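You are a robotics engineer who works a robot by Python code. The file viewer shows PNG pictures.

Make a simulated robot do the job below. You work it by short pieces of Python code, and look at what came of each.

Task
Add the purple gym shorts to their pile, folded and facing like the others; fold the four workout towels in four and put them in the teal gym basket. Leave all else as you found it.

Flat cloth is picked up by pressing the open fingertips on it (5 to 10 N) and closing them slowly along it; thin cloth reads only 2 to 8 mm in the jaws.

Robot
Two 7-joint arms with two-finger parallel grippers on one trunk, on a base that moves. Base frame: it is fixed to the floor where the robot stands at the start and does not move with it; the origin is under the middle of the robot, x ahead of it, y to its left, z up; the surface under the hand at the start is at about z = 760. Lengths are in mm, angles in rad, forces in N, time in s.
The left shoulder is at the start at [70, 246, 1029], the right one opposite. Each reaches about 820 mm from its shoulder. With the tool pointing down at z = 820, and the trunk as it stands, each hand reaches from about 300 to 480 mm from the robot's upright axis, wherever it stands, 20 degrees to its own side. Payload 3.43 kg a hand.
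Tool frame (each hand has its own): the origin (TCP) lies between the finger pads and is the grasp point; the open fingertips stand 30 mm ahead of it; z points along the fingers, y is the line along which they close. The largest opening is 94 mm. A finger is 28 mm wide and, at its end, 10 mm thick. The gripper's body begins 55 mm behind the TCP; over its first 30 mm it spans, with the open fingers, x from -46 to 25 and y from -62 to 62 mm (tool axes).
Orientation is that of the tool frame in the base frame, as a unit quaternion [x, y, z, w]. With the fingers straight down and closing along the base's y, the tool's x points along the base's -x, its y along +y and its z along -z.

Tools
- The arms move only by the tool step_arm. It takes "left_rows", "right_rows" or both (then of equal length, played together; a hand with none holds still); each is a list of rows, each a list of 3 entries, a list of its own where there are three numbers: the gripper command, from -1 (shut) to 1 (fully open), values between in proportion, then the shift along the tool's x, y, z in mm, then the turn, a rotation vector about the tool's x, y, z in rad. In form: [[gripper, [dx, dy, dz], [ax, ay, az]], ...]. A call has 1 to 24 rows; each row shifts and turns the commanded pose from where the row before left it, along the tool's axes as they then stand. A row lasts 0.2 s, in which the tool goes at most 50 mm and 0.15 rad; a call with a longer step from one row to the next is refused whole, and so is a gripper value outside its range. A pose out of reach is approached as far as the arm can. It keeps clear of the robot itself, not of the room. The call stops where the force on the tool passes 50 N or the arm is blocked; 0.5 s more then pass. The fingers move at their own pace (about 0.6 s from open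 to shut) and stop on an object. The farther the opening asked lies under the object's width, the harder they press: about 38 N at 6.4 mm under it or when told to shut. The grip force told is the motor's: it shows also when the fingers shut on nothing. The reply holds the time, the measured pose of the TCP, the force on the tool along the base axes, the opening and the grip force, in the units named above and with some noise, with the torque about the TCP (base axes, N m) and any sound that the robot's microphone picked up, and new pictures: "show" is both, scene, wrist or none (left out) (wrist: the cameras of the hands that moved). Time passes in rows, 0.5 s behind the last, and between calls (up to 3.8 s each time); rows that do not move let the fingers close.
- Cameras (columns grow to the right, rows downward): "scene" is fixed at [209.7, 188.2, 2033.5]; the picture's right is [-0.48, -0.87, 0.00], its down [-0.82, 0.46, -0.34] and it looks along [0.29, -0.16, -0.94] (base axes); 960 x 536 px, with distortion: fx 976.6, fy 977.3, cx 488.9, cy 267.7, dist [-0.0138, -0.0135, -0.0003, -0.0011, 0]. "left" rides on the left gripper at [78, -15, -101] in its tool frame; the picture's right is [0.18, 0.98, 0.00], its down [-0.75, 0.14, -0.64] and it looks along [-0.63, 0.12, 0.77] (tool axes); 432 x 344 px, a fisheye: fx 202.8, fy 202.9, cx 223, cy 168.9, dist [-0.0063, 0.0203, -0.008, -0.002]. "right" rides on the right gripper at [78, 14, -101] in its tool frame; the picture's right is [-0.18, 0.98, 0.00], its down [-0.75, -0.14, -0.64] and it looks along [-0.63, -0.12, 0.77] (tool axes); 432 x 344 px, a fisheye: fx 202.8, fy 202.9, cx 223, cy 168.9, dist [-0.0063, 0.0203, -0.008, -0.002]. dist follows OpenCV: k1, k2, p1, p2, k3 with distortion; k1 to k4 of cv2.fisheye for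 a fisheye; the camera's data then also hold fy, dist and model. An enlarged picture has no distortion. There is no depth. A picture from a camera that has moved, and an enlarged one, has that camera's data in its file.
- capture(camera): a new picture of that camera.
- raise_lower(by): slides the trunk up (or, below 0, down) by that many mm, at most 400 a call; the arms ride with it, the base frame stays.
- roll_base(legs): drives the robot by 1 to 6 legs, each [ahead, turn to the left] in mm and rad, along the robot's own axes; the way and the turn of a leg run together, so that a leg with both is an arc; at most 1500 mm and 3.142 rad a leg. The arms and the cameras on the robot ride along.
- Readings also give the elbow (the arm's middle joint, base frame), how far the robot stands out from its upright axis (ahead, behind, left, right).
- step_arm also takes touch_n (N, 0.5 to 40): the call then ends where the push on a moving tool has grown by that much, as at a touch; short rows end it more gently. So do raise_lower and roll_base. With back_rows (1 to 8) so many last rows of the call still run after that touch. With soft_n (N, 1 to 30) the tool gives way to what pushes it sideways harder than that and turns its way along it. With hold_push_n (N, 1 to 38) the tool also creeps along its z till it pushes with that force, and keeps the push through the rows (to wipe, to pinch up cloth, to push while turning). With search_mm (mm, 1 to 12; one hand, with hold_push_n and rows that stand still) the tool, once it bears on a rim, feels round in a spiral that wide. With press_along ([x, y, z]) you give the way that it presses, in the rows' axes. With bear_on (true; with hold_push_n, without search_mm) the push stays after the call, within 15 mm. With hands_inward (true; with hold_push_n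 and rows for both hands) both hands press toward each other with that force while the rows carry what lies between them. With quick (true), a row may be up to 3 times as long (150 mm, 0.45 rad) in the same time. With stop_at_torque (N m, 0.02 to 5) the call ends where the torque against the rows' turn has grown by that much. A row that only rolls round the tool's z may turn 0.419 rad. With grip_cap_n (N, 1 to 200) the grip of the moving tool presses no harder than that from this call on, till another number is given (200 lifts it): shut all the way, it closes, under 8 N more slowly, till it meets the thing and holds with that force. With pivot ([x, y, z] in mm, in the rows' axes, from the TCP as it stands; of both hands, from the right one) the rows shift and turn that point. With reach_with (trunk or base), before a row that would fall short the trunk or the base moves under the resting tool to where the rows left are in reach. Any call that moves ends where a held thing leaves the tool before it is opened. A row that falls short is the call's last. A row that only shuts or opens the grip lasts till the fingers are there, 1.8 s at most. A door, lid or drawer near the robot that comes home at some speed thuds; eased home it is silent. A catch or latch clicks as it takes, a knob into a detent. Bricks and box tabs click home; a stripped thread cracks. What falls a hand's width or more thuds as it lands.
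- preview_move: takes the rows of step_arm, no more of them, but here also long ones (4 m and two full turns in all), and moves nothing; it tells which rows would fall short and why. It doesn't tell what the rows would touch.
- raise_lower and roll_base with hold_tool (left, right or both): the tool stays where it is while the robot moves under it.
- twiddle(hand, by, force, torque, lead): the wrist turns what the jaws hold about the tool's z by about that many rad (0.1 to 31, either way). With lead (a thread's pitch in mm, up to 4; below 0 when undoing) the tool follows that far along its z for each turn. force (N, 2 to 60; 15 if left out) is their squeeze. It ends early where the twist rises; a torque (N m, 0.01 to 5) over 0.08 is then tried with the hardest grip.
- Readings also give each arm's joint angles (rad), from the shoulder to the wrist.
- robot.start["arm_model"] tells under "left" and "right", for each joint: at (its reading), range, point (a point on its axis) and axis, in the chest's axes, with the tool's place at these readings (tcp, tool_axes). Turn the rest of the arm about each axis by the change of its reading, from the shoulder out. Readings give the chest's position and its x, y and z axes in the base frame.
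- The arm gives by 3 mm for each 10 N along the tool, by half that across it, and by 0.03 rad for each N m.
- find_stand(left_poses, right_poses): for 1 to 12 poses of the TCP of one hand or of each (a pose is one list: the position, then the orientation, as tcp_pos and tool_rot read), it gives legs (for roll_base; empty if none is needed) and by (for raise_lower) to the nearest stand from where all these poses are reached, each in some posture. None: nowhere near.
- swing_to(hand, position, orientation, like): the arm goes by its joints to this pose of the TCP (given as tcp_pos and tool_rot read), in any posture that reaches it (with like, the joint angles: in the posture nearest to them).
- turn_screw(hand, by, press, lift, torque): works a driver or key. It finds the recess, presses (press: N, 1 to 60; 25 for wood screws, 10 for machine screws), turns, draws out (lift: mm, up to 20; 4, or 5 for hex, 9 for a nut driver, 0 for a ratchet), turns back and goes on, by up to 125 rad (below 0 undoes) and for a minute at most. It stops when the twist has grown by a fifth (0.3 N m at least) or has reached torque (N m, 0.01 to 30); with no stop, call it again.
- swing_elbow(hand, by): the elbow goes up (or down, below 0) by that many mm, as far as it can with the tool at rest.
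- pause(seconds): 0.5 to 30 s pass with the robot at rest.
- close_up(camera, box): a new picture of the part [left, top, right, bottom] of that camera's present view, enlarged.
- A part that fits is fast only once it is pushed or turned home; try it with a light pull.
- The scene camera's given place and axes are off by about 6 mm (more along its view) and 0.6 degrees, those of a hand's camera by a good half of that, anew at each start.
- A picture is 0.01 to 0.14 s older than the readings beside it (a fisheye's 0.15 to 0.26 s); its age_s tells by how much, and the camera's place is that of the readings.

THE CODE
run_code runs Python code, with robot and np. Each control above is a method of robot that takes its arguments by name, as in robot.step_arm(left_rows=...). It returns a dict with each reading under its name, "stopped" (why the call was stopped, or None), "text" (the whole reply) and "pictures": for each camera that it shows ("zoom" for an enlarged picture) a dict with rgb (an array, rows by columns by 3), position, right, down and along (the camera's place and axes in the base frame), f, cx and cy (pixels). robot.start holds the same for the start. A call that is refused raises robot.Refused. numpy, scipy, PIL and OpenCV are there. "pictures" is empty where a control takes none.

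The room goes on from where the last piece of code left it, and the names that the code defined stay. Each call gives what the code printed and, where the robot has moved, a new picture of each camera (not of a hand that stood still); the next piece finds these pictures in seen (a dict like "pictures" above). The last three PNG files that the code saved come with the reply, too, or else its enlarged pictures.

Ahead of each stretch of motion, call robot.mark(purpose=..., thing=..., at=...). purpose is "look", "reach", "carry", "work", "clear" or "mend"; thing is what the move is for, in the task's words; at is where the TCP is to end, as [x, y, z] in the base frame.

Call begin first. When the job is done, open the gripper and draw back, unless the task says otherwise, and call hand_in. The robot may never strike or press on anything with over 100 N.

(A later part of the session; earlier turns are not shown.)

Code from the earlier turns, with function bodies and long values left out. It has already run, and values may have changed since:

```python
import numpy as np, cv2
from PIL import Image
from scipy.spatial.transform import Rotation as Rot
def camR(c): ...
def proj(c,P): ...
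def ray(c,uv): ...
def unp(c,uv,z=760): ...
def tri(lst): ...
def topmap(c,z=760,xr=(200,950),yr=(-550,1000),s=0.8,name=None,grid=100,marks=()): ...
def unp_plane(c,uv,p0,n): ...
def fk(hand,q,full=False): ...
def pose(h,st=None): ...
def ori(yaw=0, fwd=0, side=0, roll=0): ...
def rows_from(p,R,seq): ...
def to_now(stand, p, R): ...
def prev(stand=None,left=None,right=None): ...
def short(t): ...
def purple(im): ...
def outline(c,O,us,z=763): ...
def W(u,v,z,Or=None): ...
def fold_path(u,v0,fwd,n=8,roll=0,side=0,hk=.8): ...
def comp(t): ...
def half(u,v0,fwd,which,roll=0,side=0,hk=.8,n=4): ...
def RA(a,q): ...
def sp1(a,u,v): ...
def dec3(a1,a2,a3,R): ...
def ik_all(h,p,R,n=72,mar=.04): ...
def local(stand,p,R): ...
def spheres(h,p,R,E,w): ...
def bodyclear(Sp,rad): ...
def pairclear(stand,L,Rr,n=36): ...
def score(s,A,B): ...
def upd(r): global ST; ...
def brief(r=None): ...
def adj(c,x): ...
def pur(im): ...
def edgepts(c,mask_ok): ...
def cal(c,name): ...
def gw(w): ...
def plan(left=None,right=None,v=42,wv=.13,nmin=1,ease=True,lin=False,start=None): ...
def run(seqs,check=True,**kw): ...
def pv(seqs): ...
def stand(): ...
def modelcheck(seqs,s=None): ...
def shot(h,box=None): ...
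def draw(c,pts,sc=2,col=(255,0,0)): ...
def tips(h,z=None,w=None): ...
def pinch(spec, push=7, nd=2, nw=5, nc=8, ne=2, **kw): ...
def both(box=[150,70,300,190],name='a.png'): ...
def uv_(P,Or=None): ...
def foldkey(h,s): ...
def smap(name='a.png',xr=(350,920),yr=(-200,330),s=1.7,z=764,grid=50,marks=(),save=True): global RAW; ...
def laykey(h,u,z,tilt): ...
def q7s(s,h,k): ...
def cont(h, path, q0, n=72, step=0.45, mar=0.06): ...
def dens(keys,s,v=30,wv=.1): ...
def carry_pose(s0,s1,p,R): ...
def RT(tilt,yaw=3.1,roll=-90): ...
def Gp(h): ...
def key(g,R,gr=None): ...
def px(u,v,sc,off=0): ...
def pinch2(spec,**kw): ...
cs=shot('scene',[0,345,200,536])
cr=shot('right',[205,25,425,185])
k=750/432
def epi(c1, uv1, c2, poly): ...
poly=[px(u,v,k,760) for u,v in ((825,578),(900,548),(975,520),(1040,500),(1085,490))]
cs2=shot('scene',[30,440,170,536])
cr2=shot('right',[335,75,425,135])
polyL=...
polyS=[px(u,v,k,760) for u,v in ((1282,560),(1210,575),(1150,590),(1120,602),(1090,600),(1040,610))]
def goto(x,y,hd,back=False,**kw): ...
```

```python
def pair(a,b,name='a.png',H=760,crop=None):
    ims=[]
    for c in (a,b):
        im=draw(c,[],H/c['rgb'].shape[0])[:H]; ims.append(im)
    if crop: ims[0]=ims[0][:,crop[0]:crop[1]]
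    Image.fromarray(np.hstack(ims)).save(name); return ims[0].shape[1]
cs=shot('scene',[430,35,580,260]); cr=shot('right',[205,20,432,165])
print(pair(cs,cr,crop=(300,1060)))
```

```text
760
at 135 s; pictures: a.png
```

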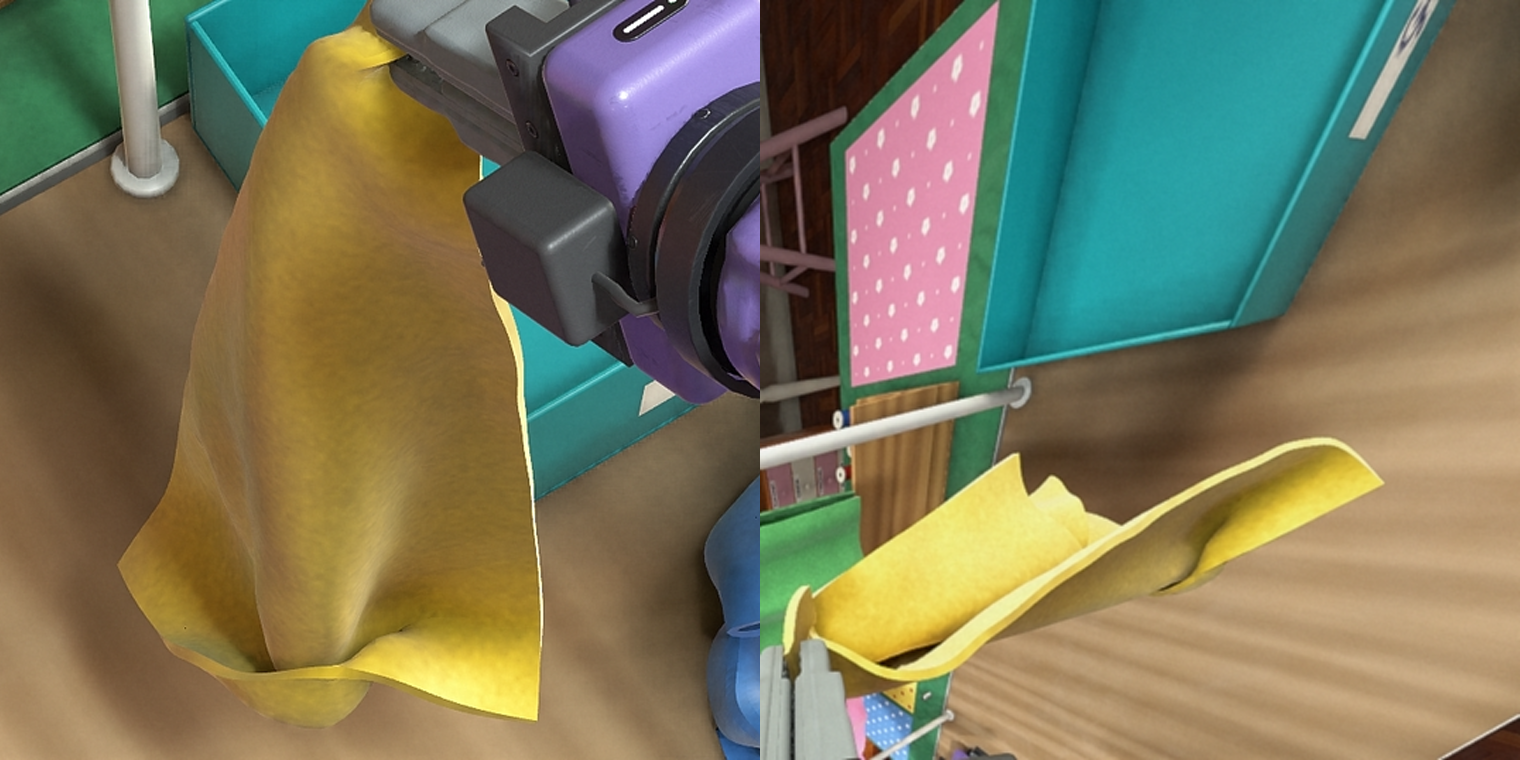

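```python
ks_=760/538; kr=760/432
S_=lambda u,v:px(u+300,v,ks_); R_=lambda u,v:px(u,v,kr,760)
print('K',tri([(cs,S_(538,720)),(cr,R_(1384,483))]))
polyL=[R_(u,v) for u,v in ((915,675),(960,655),(1040,590),(1120,530),(1200,485),(1260,457),(1310,440),(1335,441),(1355,455),(1384,483))]
for q in ((540,680),(542,630),(541,580),(535,520),(528,450),(522,380),(508,310),(483,180)): print('long',q,epi(cs,S_(*q),cr,polyL))
polyS=[R_(u,v) for u,v in ((1384,483),(1320,515),(1260,545),(1215,565),(1190,585),(1160,592))]
for q in ((480,710),(420,692),(370,675),(330,668)): print('short',q,epi(cs,S_(*q),cr,polyS))
print('crease',tri([(cs,S_(405,630)),(cr,R_(1222,520))]))
print(Gp('right'))
```

```text
K (array([527.6, -80.2, 951.1]), [0.3, 0.3])
long (540, 680) (array([539.4, -87.8, 953.4]), [0.1, 0.1])
long (542, 630) (array([553.8, -96.8, 958.2]), [0.0, 0.0])
long (541, 580) (array([ 563.9, -100.8,  977.4]), [0.1, 0.1])
long (535, 520) (array([ 570.6,  -99.1, 1017.2]), [0.1, 0.1])
long (528, 450) (array([ 575. ,  -95.4, 1067.2]), [0.1, 0.1])
long (522, 380) (array([ 576.8,  -90.2, 1119.6]), [0.2, 0.2])
long (508, 310) (array([ 575.1,  -80.6, 1176.7]), [0.1, 0.1])
long (483, 180) (array([ 577. ,  -69.4, 1253. ]), [2.1, 2.1])
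short (480, 710) (array([539.2, -63.3, 955.4]), [0.1, 0.1])
short (420, 692) (array([551.6, -46. , 965.9]), [0.1, 0.1])
short (370, 675) (array([563. , -32.3, 973.7]), [0.1, 0.1])
short (330, 668) (array([567.9, -19.2, 985.3]), [0.0, 0.0])
crease (array([577.7, -54.4, 958.3]), [0.8, 0.8])
[ 611.04741959  -68.4943195  1287.90731549]
at 135 s; pictures: none, as the robot has not moved
```

```python
pr,Rr=pose('right'); R2=Rot.from_euler('z',-33,degrees=True)*Rr
sq=plan(right=[key([640,0,1270],Rot.from_euler('z',-20,degrees=True)*Rr),key([660,30,1255],R2)],left=[key([560,260,975],RT(45,-40,-90),gw(50)),key([568,160,950],RT(65,-65,-90),gw(40))],v=28,wv=.11)
t=pv(sq); print(len(sq['left']),t,modelcheck(sq))
if 'every' in t:
    robot.mark(purpose='reach',thing='yellow workout towel',at=sq['left'][-1][0].round().tolist())
    run(sq); brief()
```

```text
16 every row is in reach [132, 129, 126, 125, 125, 125, 128, -999, -999, -999, -999, -999, 114, 109, 100, 102]
rows 16 err {'left': 0.6, 'right': 0.7} stop None ["left joints allow a turn about the tool's z of: [1.222, -6.283]", "right joints allow a turn about the tool's z of: [2.443, -4.189]"]
t=142.1 stop=None base=[141.8, 82.8, 0.086] chest z=1090.8
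 left: p=[556.4, 184.8, 962.1] F=[1.0, -1.7, 0.3] w=40.9 gf=0.0 q=[1.878, 1.215, 1.086, 2.353, -1.15, -0.281, -1.95] el=[289.0, 605.0, 1116.0]
 right: p=[636.3, 41.5, 1269.5] F=[-0.9, 0.6, -0.7] w=5.9 gf=6.3 q=[2.681, 0.3, 1.222, 1.689, -0.864, -2.089, 0.78] el=[375.0, -205.0, 1341.0]
at 142 s; pictures: scene, right, left
```

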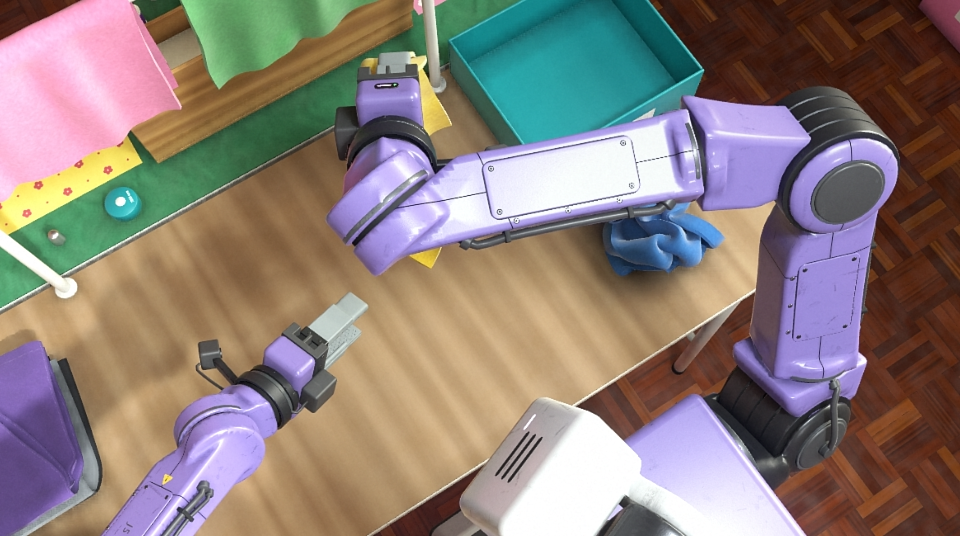

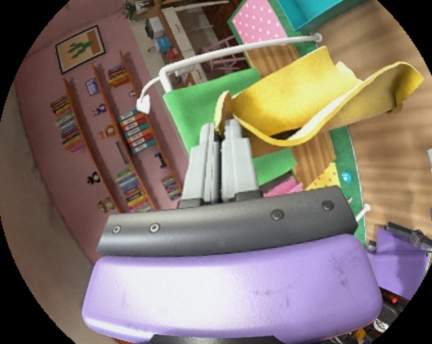

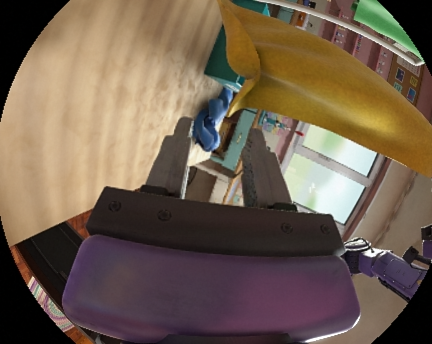

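```python
cs=shot('scene',[380,215,480,285]); cl=shot('left',[175,30,295,150])
print(pair(cs,cl,crop=(300,1060)))
```

```text
760
at 146 s; pictures: a.png
```

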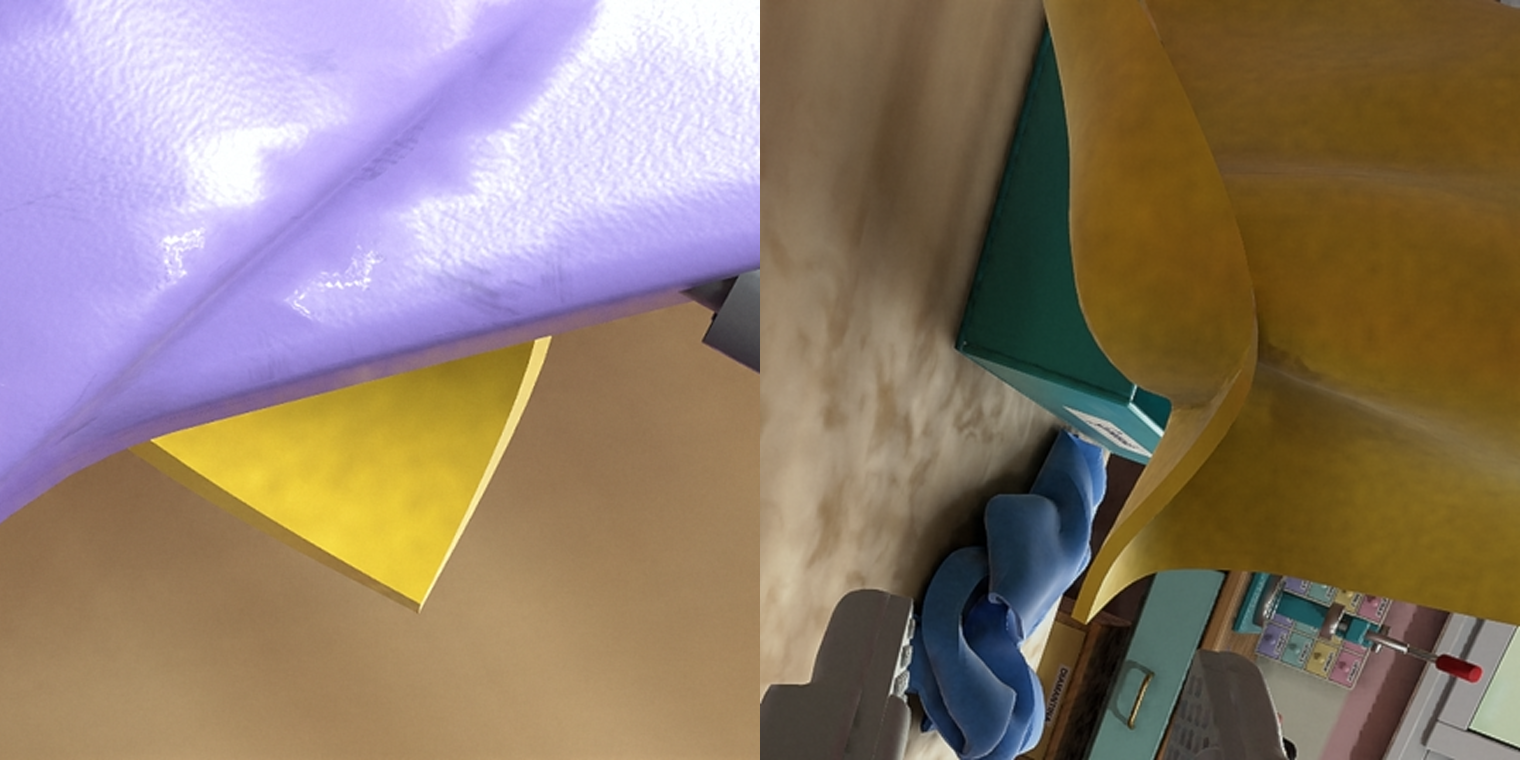

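```python
K_,e=tri([(cs,S_(420,605)),(cl,R_(1084,618))]); print(K_,e)
polyS=[R_(u,v) for u,v in ((1084,618),(1110,555),(1160,490),(1215,425),(1245,370),(1256,320))]
for q in ((280,530),(145,445)): print('short',epi(cs,S_(*q),cl,polyS))
polyL=[R_(u,v) for u,v in ((1086,618),(1105,597),(1130,578),(1160,571),(1220,569))]
for q in ((485,480),(540,345)): print('long',epi(cs,S_(*q),cl,polyL))
print(Gp('left'),pose('left')[1].as_matrix().round(2))
```

```text
[579.6  51.9 920.1] [0.8, 0.8]
short (array([594.8,  61.7, 923.2]), [0.1, 0.1])
short (array([608.2,  70.9, 930.5]), [0.1, 0.1])
long (array([589.3,  38.8, 922. ]), [0.1, 0.1])
long (array([597.8,  27. , 929.6]), [0.1, 0.1])
[567.86642335 160.13072412 949.45294647] [[ 0.91  0.18  0.38]
 [ 0.42 -0.38 -0.82]
 [-0.    0.91 -0.42]]
at 146 s; pictures: none, as the robot has not moved
```

```python
Rg=RT(68,-60,-90); gt=np.array([605,42.5,921])
sq=plan(left=[key(gt+[-20,35,4],Rg,gw(40)),key(gt,Rg,gw(40))],v=26)
sq['left']+=[(*key(gt,Rg)[:2],gw(20)),(*key(gt,Rg)[:2],-1),(*key(gt,Rg)[:2],-1)]
t=pv(sq); print(len(sq['left']),t)
if 'every' in t:
    robot.mark(purpose='reach',thing='yellow workout towel',at=sq['left'][-1][0].round().tolist())
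    run(sq); brief(); cl=shot('left',[130,40,320,200]); Image.fromarray(draw(cl,[],2)).save('a.png')
```

```text
10 every row is in reach
rows 10 err {'left': 0.8} stop None ["left joints allow a turn about the tool's z of: [2.793, -4.363]"]
t=150.4 stop=None base=[141.8, 82.8, 0.086] chest z=1090.1
 left: p=[591.0, 66.6, 933.0] F=[1.5, -2.5, 0.3] w=2.9 gf=38.2 q=[1.347, 0.78, 1.52, 2.18, -2.389, -0.473, -0.7] el=[393.0, 534.0, 1038.0]
 right: p=[636.2, 40.8, 1269.8] F=[-1.1, 0.6, -1.1] w=5.9 gf=6.0 q=[2.681, 0.302, 1.223, 1.689, -0.864, -2.089, 0.778] el=[375.0, -205.0, 1341.0]
at 151 s; pictures: scene, left, a.png
```

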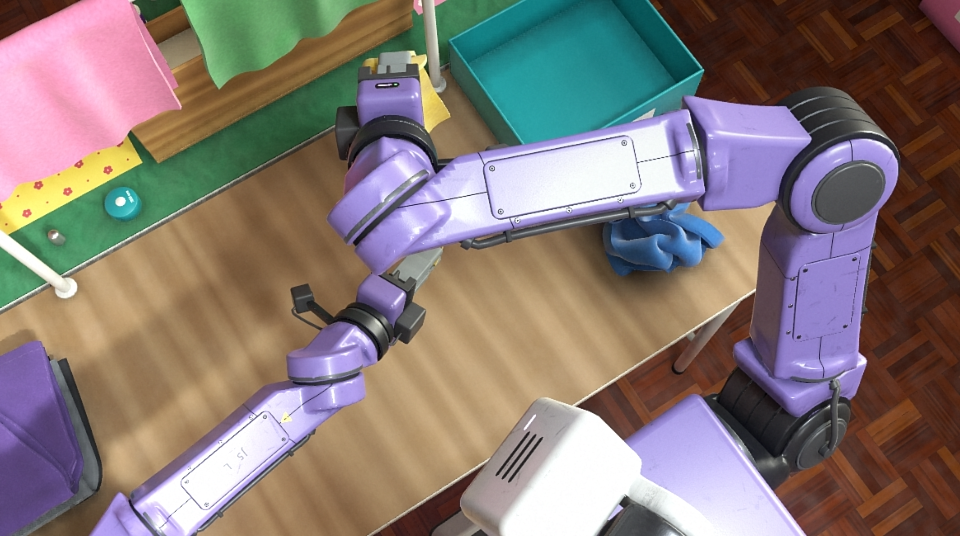

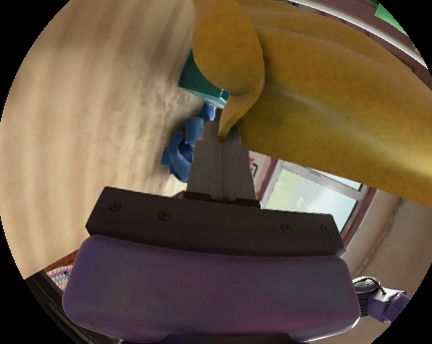

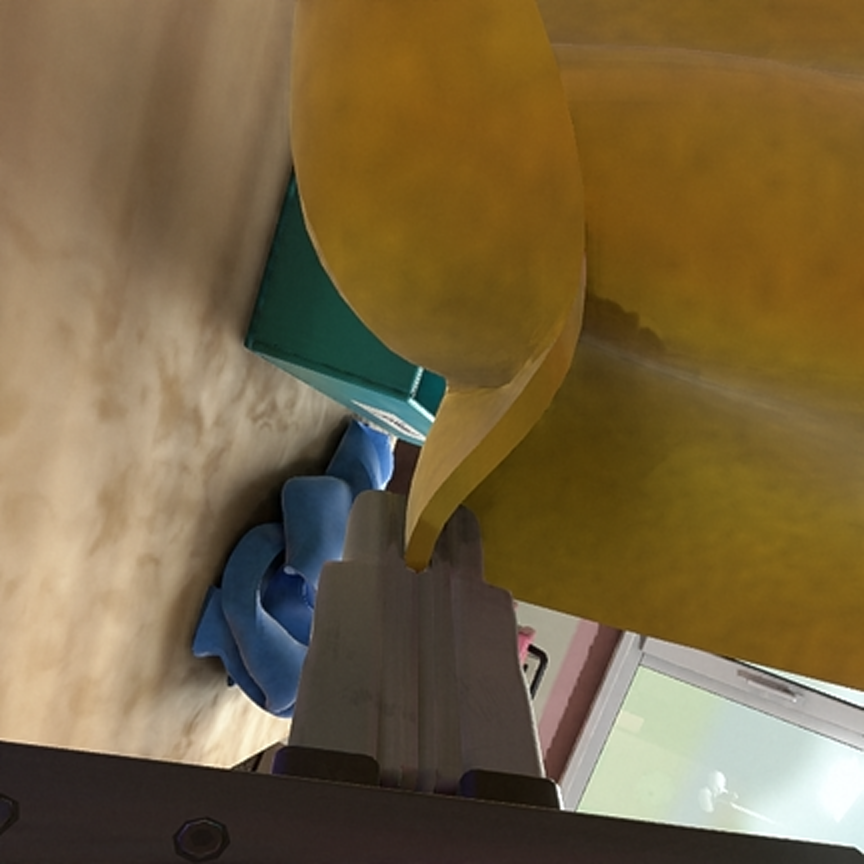

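```python
sq=plan(right=[key([615,-35,1215],RT(55,-12,90)),key([525,-85,1025],RT(35,3,90))],left=[key([565,160,1020],RT(65,-75,-90)),key([500,277,1055],RT(62,-90,-90))],v=26,wv=.1)
t=pv(sq); print(len(sq['left']),t,modelcheck(sq))
if 'every' in t:
    robot.mark(purpose='work',thing='yellow workout towel',at=sq['left'][-1][0].round().tolist())
    run(sq); brief()
```

```text
16 R[14,15,16] joint 4 23.0 [103, 110, 119, 128, 124, 125, 116, 110, 105, 100, 92, 87, -999, -999, -999, -999]
at 151 s; pictures: scene
```

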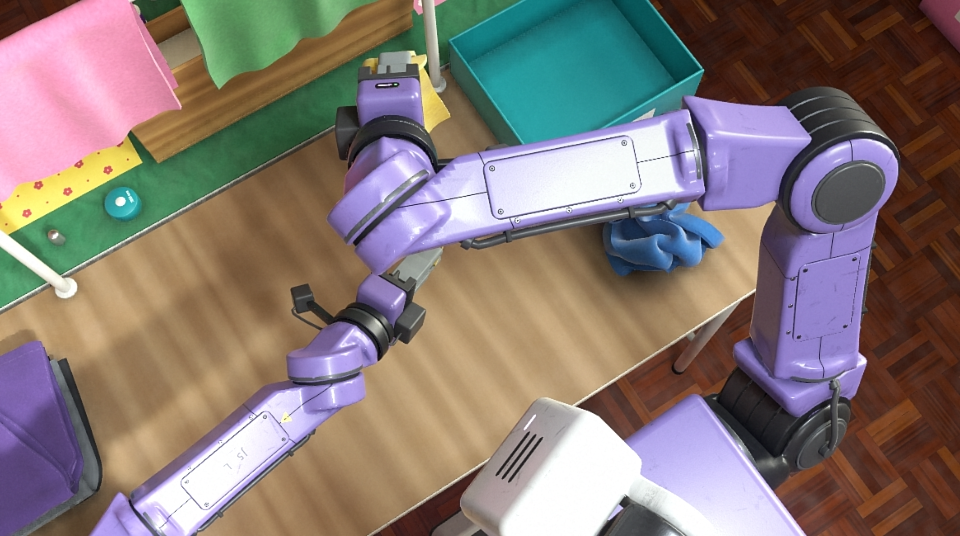

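```python
sq=plan(right=[key([620,-35,1215],RT(50,-12,90)),key([540,-85,1025],RT(20,3,90))],left=[key([565,160,1020],RT(65,-75,-90)),key([515,277,1055],RT(62,-90,-90))],v=26,wv=.1)
t=pv(sq); print(len(sq['left']),t,modelcheck(sq))
if 'every' in t:
    robot.mark(purpose='work',thing='yellow workout towel',at=sq['left'][-1][0].round().tolist())
    run(sq); brief()
```

```text
16 every row is in reach [103, 113, 122, 130, 137, 136, 130, 128, 131, 130, 133, 132, 133, 136, 138, 140]
rows 16 err {'left': 0.5, 'right': 1.7} stop None ["left joints allow a turn about the tool's z of: [0.698, -5.236]", "right joints allow a turn about the tool's z of: [2.967, -4.014]"]
t=154.4 stop=None base=[141.8, 82.8, 0.086] chest z=1091.0
 left: p=[515.1, 303.4, 1068.6] F=[1.1, -2.1, 0.0] w=2.9 gf=37.8 q=[1.787, 1.475, 1.548, 2.117, -0.108, -1.381, -2.318] el=[219.0, 621.0, 1103.0]
 right: p=[530.0, -84.1, 1052.4] F=[-0.8, 1.1, 1.3] w=5.8 gf=5.4 q=[2.405, 1.169, 1.272, 2.426, -0.75, -1.868, 0.288] el=[358.0, -404.0, 1188.0]
at 155 s; pictures: scene, right, left
```

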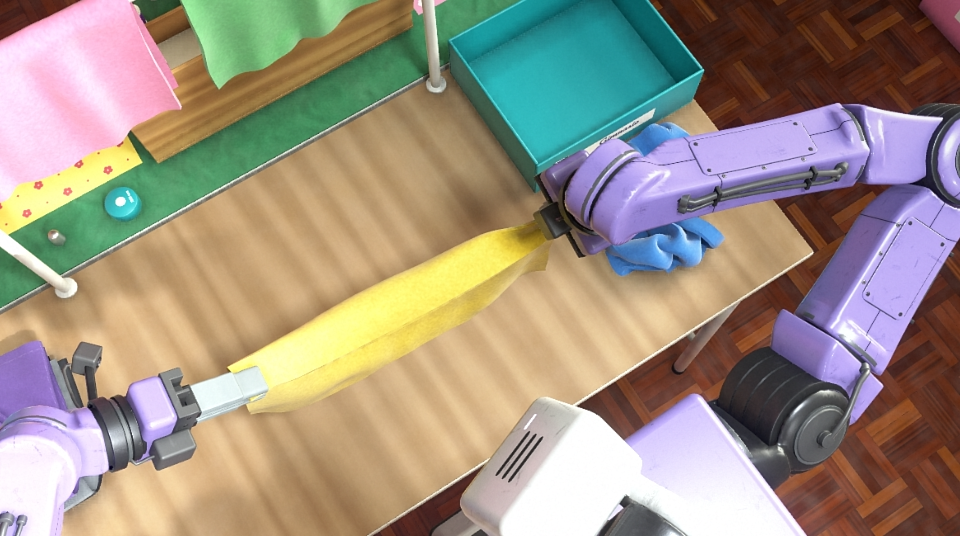

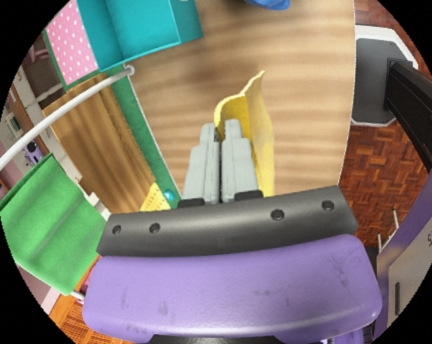

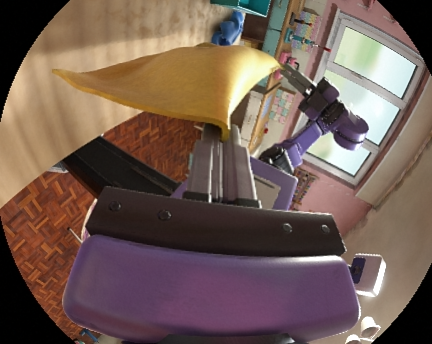

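```python
cs=shot('scene',[215,205,570,425]); cl=shot('left',[40,25,300,150]); cr=shot('right',[190,55,300,200])
Image.fromarray(cs['rgb']).save('a.png'); pair(cl,cr,'b.png')
```

```text
at 157 s; pictures: a.png, b.png
```

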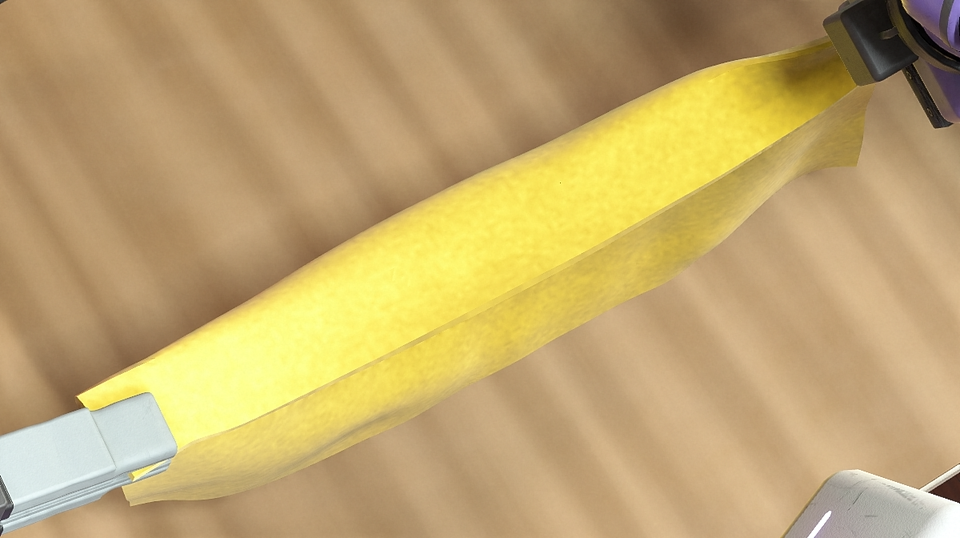

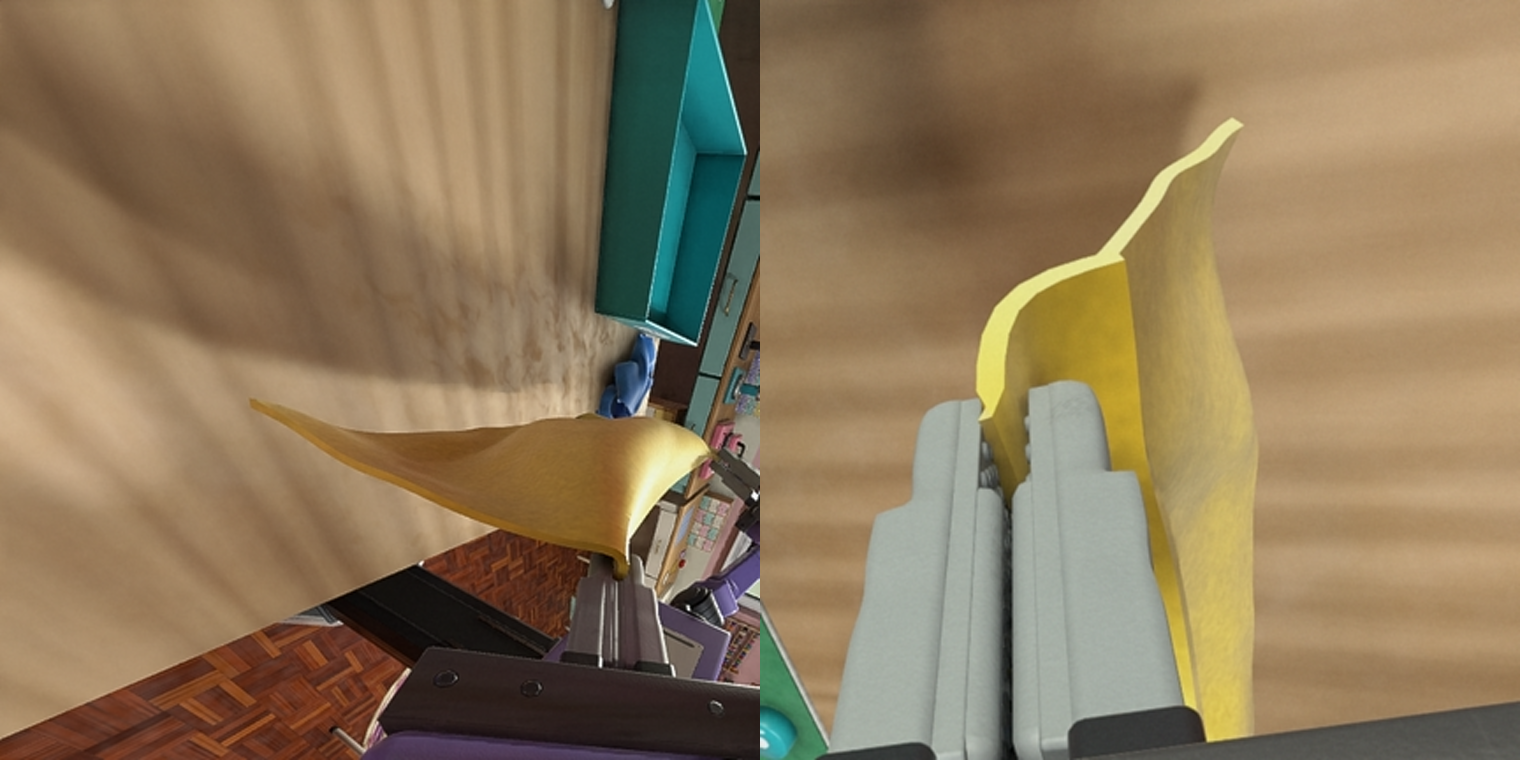

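```python
L_=lambda u,v:px(u,v,kr)
print('left bottom',tri([(cs,(130,505)),(cl,L_(251,403))]))
print('right bottom',tri([(cs,(857,165)),(cr,R_(1240,123))]))
p,R=pose('right'); v=ray(cr,[R_(1122,256)])[0]
for t_ in (130,140,150,160): q=cr['position']+v*t_; print(t_,q.round(),R.inv().apply(q-p).round())
print('K',unp(cs,[(135,478)],1063).round(),Gp('left').round(),Gp('right').round())
print('top edge',unp(cs,[(185,445),(400,348),(600,245),(800,125),(855,88)],1040).round())
```

```text
left bottom (array([548. , 322.9, 862.6]), [0.8, 0.8])
right bottom (array([535.5, -84.8, 838.6]), [0.5, 0.5])
130 [ 520. -119. 1027.] [34. 20. 20.]
140 [ 522. -115. 1018.] [31. 20. 29.]
150 [ 525. -112. 1009.] [28. 21. 38.]
160 [ 528. -108. 1000.] [24. 21. 48.]
K [[ 499.  294. 1063.]] [ 515.  277. 1055.] [ 540.  -83. 1024.]
top edge [[ 508.  272. 1040.]
 [ 502.  174. 1040.]
 [ 502.   77. 1040.]
 [ 508.  -26. 1040.]
 [ 512.  -56. 1040.]]
at 157 s; pictures: none, as the robot has not moved
```

```python
Ow=np.array([500,100,0.])
def Wk(u,v,z,R,g=None): return key(W(u,v,z,Ow),R,g)
RL=RT(62,-90,-90)
sq=plan(right=[Wk(22,-185,950,RT(15,3,90)),Wk(50,-185,925,RT(14,3,90)),Wk(110,-185,875,RT(12,3,90)),Wk(178,-185,835,RT(10,3,90))],
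        left=[Wk(-8,177,958,RL),Wk(20,177,933,RL),Wk(80,177,885,RL),Wk(148,177,848,RL)],v=22)
t=pv(sq); print(len(sq['left']),t,modelcheck(sq))
if 'every' in t:
    robot.mark(purpose='work',thing='yellow workout towel',at=sq['left'][-1][0].round().tolist())
    run(sq); brief(); smap(xr=(440,780),yr=(-180,380),s=2.2); both([60,20,330,200],'b.png')
```

```text
16 every row is in reach [139, 140, 83, -999, -999, -999, 168, 182, 180, 167, 155, 144, 134, 125, 117, 114]
rows 16 err {'left': 1.1, 'right': 1.3} stop None ["left joints allow a turn about the tool's z of: [0.175, -6.283]", "right joints allow a turn about the tool's z of: [4.538, -2.967]"]
t=161.1 stop=None base=[141.8, 82.8, 0.086] chest z=1091.2
 left: p=[639.1, 310.9, 862.6] F=[0.5, -1.2, -0.1] w=2.9 gf=37.3 q=[1.435, 1.031, 1.363, 1.525, -0.103, -1.246, -2.915] el=[339.0, 580.0, 1062.0]
 right: p=[682.0, -76.5, 864.7] F=[-0.5, 1.1, 0.4] w=5.8 gf=5.1 q=[1.841, 0.855, 1.14, 1.848, -1.196, -1.45, -0.124] el=[458.0, -340.0, 1135.0]
at 161 s; pictures: scene, right, left, a.png, b.png
```

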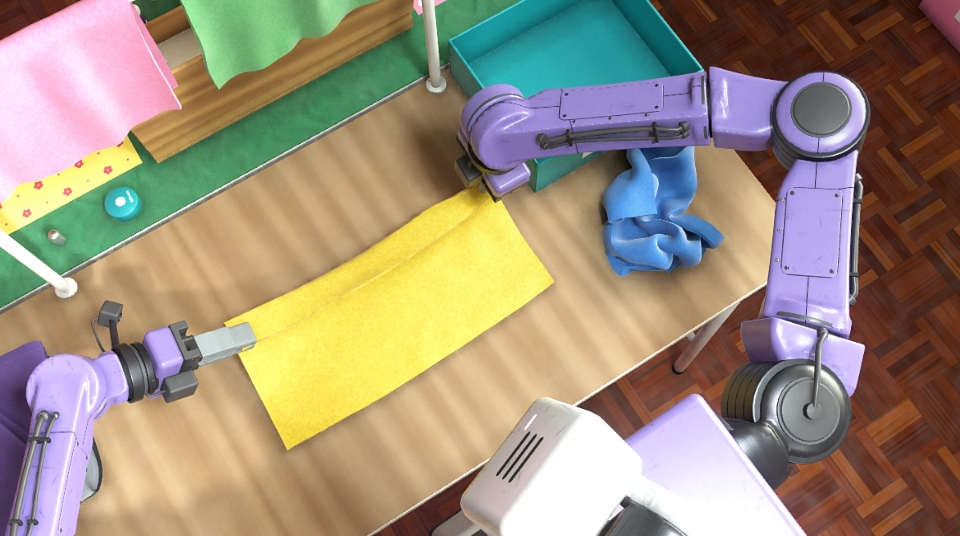

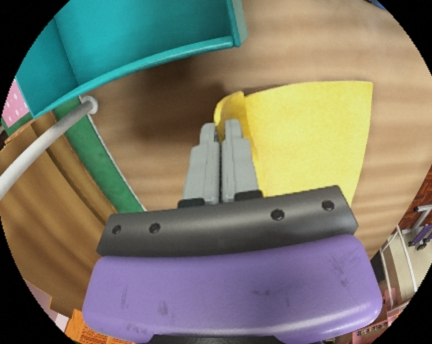

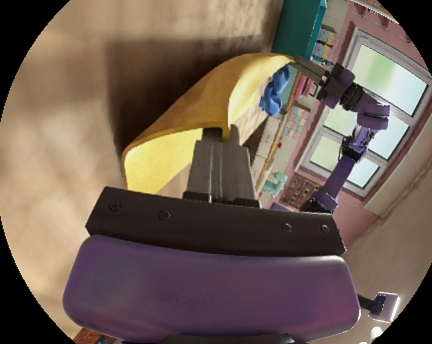

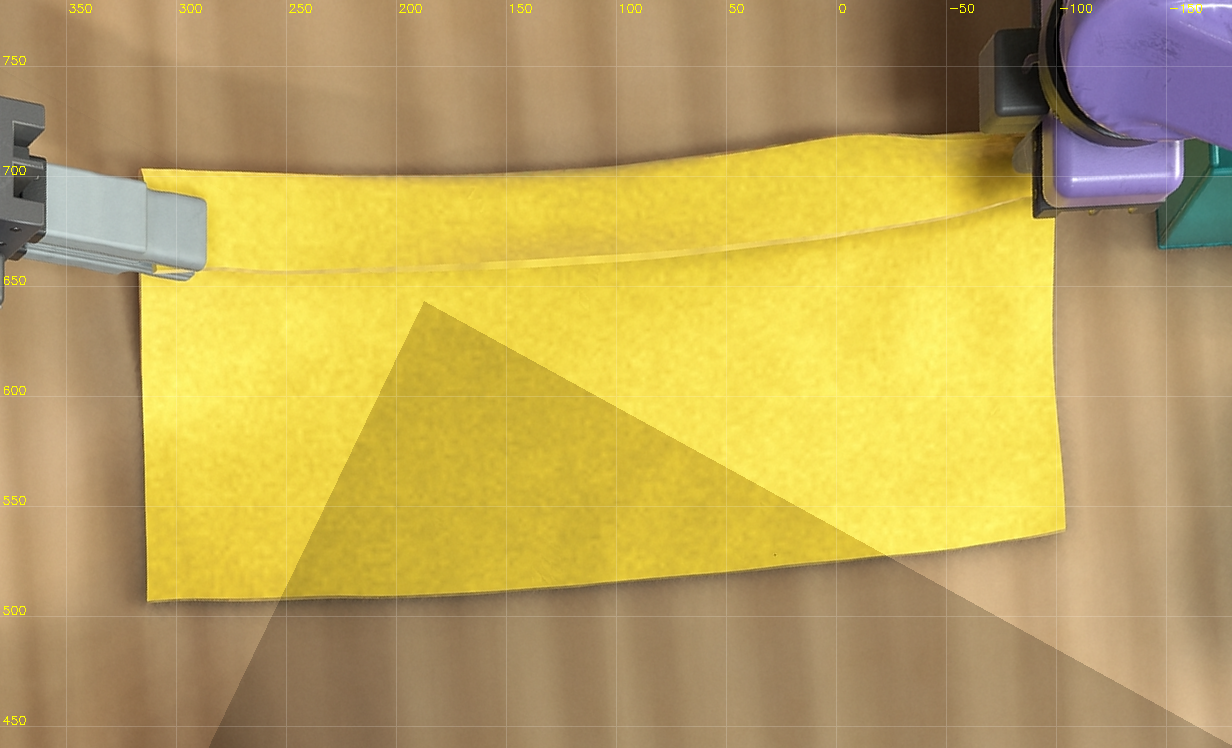

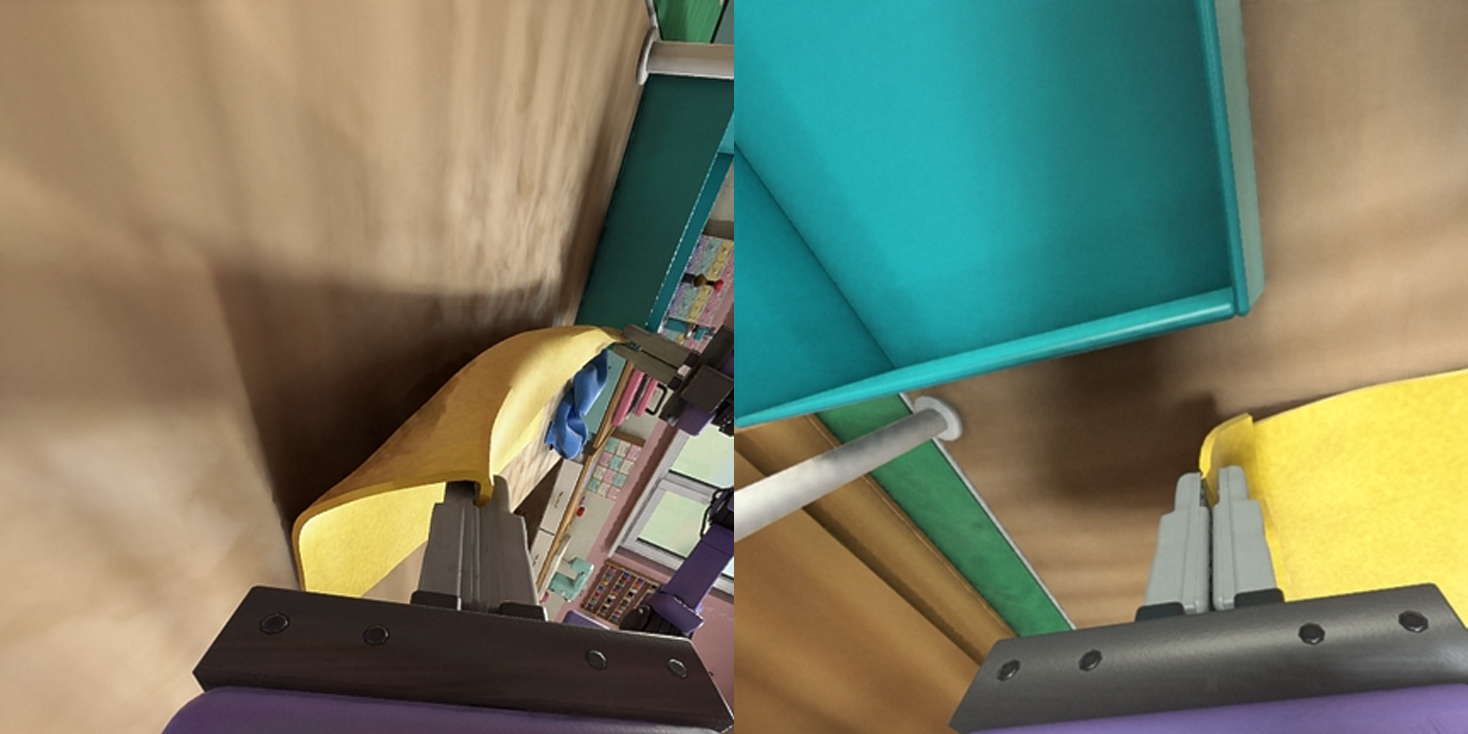

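```python
RL2=RT(55,-88,-90); RR2=RT(0,5,90)
sq=plan(right=[key([645,-73,835],RT(7,4,90)),key([600,-70,805],RT(3,5,90)),key([581,-69,773],RR2)],
        left=[key([595,290,850],RT(60,-89,-90)),key([545,294,815],RT(57,-88,-90)),key([523,295,780],RL2)],v=20)
t=pv(sq); print(len(sq['left']),t,modelcheck(sq))
if 'every' in t:
    robot.mark(purpose='work',thing='yellow workout towel',at=sq['left'][-1][0].round().tolist())
    run(sq); brief(); smap(xr=(440,720),yr=(-180,380),s=2.2); both([130,40,330,200],'b.png')
```

```text
9 every row is in reach [117, 120, 123, 121, 111, 99, 87, 75, 69]
rows 9 err {'left': 1.1, 'right': 0.7} stop None ["left joints allow a turn about the tool's z of: [0.0, -6.283]", "right joints allow a turn about the tool's z of: [4.712, -2.967]"]
t=163.4 stop=None base=[141.8, 82.8, 0.086] chest z=1092.8
 left: p=[521.7, 320.3, 796.5] F=[0.8, -1.7, 0.2] w=2.9 gf=37.7 q=[1.388, 1.335, 1.213, 1.941, -0.408, -0.948, -3.014] el=[255.0, 614.0, 1065.0]
 right: p=[581.6, -69.1, 803.4] F=[1.2, 0.5, 3.8] w=5.9 gf=5.5 q=[1.777, 0.911, 1.044, 2.073, -1.237, -1.405, -0.028] el=[450.0, -353.0, 1119.0]
at 163 s; pictures: scene, right, left, a.png, b.png
```

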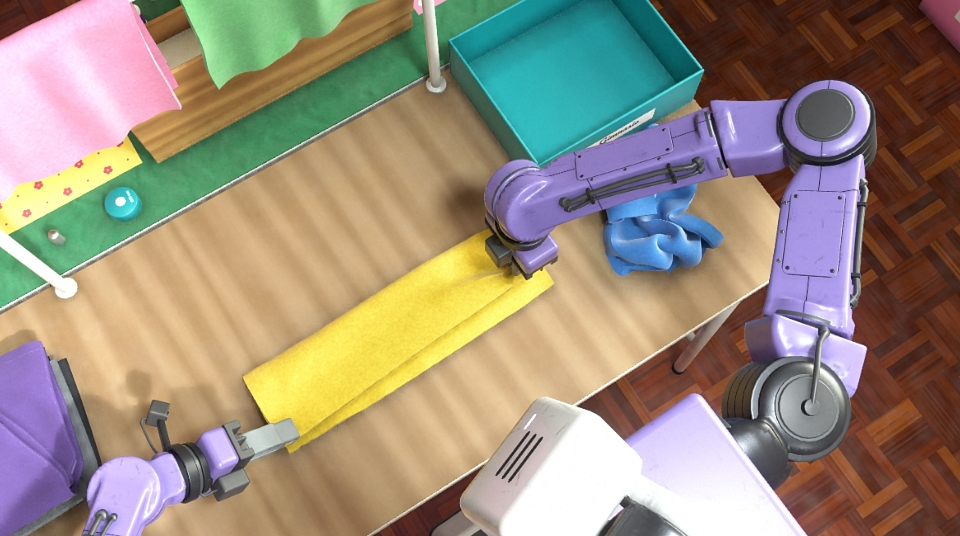

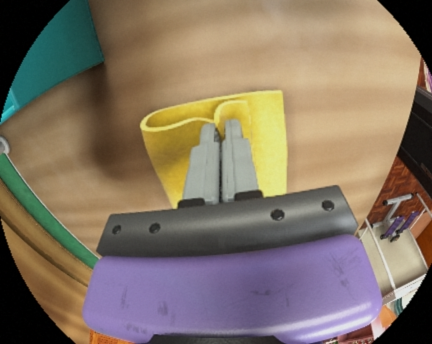

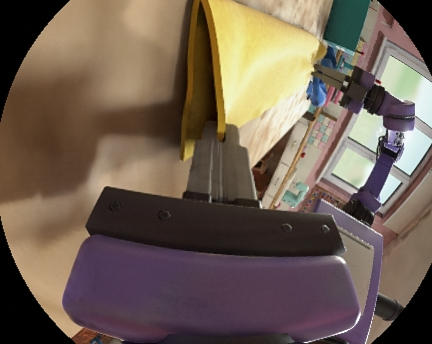

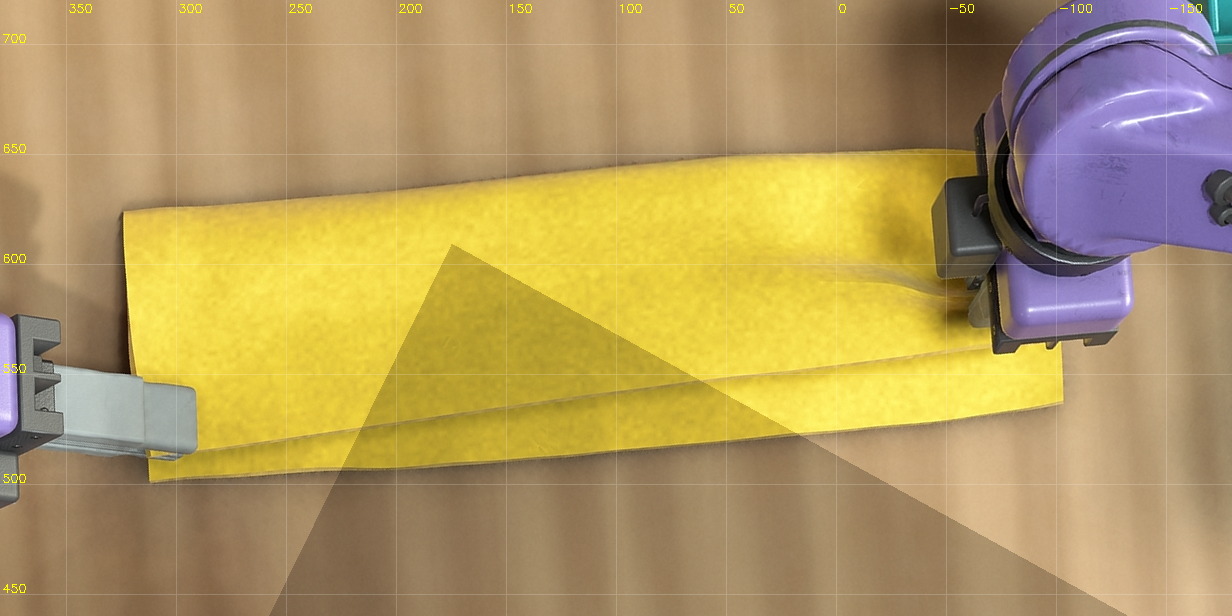

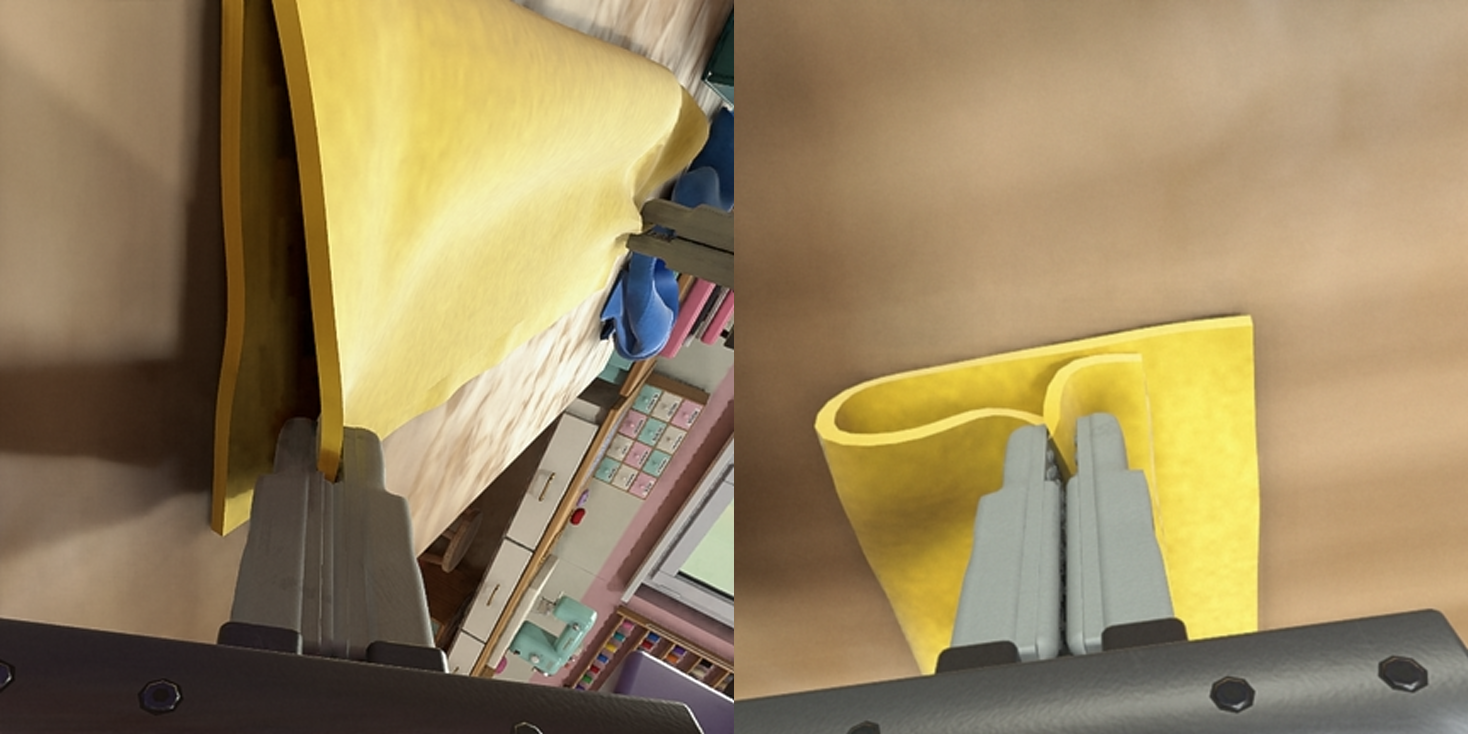

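```python
def seq(lst): return [(*key(g,R)[:2],w if w==-1 else gw(w)) for g,R,w in lst]
r_=[([578,-70,777],-1),([574,-71,776],-1),([573,-71,772],-1),([569,-71,771.5],14),([564,-72,771],24),([560,-72,771],32),([556,-72,771],40),([556,-72,774],40),([556,-72,790],44),([558,-65,820],50),([562,-45,855],56),([565,-25,880],62),([567,-15,890],66)]
l_=[([519,295,781],-1),([515,295,781],-1),([514,295,780],-1),([514,295,780],-1),([514,295,780],-1),([514,295,780],13),([514,298,780],13),([514,312,782],13),([514,330,790],16),([513,345,815],25),([512,358,850],35),([511,366,880],45),([510,370,895],50)]
seqs={'right':seq([(g,RT(0,5,90-max(0,i-8)*6),w) for i,(g,w) in enumerate(r_)]),'left':seq([(g,RT(55-max(0,i-8)*3,-88+max(0,i-8)*4,-90),w) for i,(g,w) in enumerate(l_)])}
t=pv(seqs); print(t)
if 'every' in t:
    robot.mark(purpose='clear',thing='yellow workout towel',at=seqs['right'][-1][0].round().tolist())
    run(seqs); brief(); smap(xr=(440,720),yr=(-180,380),s=2.2); both([100,0,330,160],'b.png')
```

```text
every row is in reach
rows 13 err {'right': 0.7, 'left': 1.7} stop None ["left joints allow a turn about the tool's z of: [0.698, -5.236]", "right joints allow a turn about the tool's z of: [3.84, -4.189]"]
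t=166.5 stop=None base=[141.8, 82.8, 0.086] chest z=1091.9
 left: p=[504.9, 388.4, 917.6] F=[0.5, -1.1, 0.1] w=50.2 gf=0.1 q=[1.641, 1.724, 1.396, 2.236, -0.695, -1.213, -2.258] el=[148.0, 620.0, 1086.0]
 right: p=[566.4, -15.2, 919.7] F=[0.1, 0.2, 0.8] w=65.5 gf=0.1 q=[2.073, 0.775, 1.105, 2.114, -0.859, -1.559, 0.536] el=[455.0, -322.0, 1189.0]
at 166 s; pictures: scene, right, left, a.png, b.png
```

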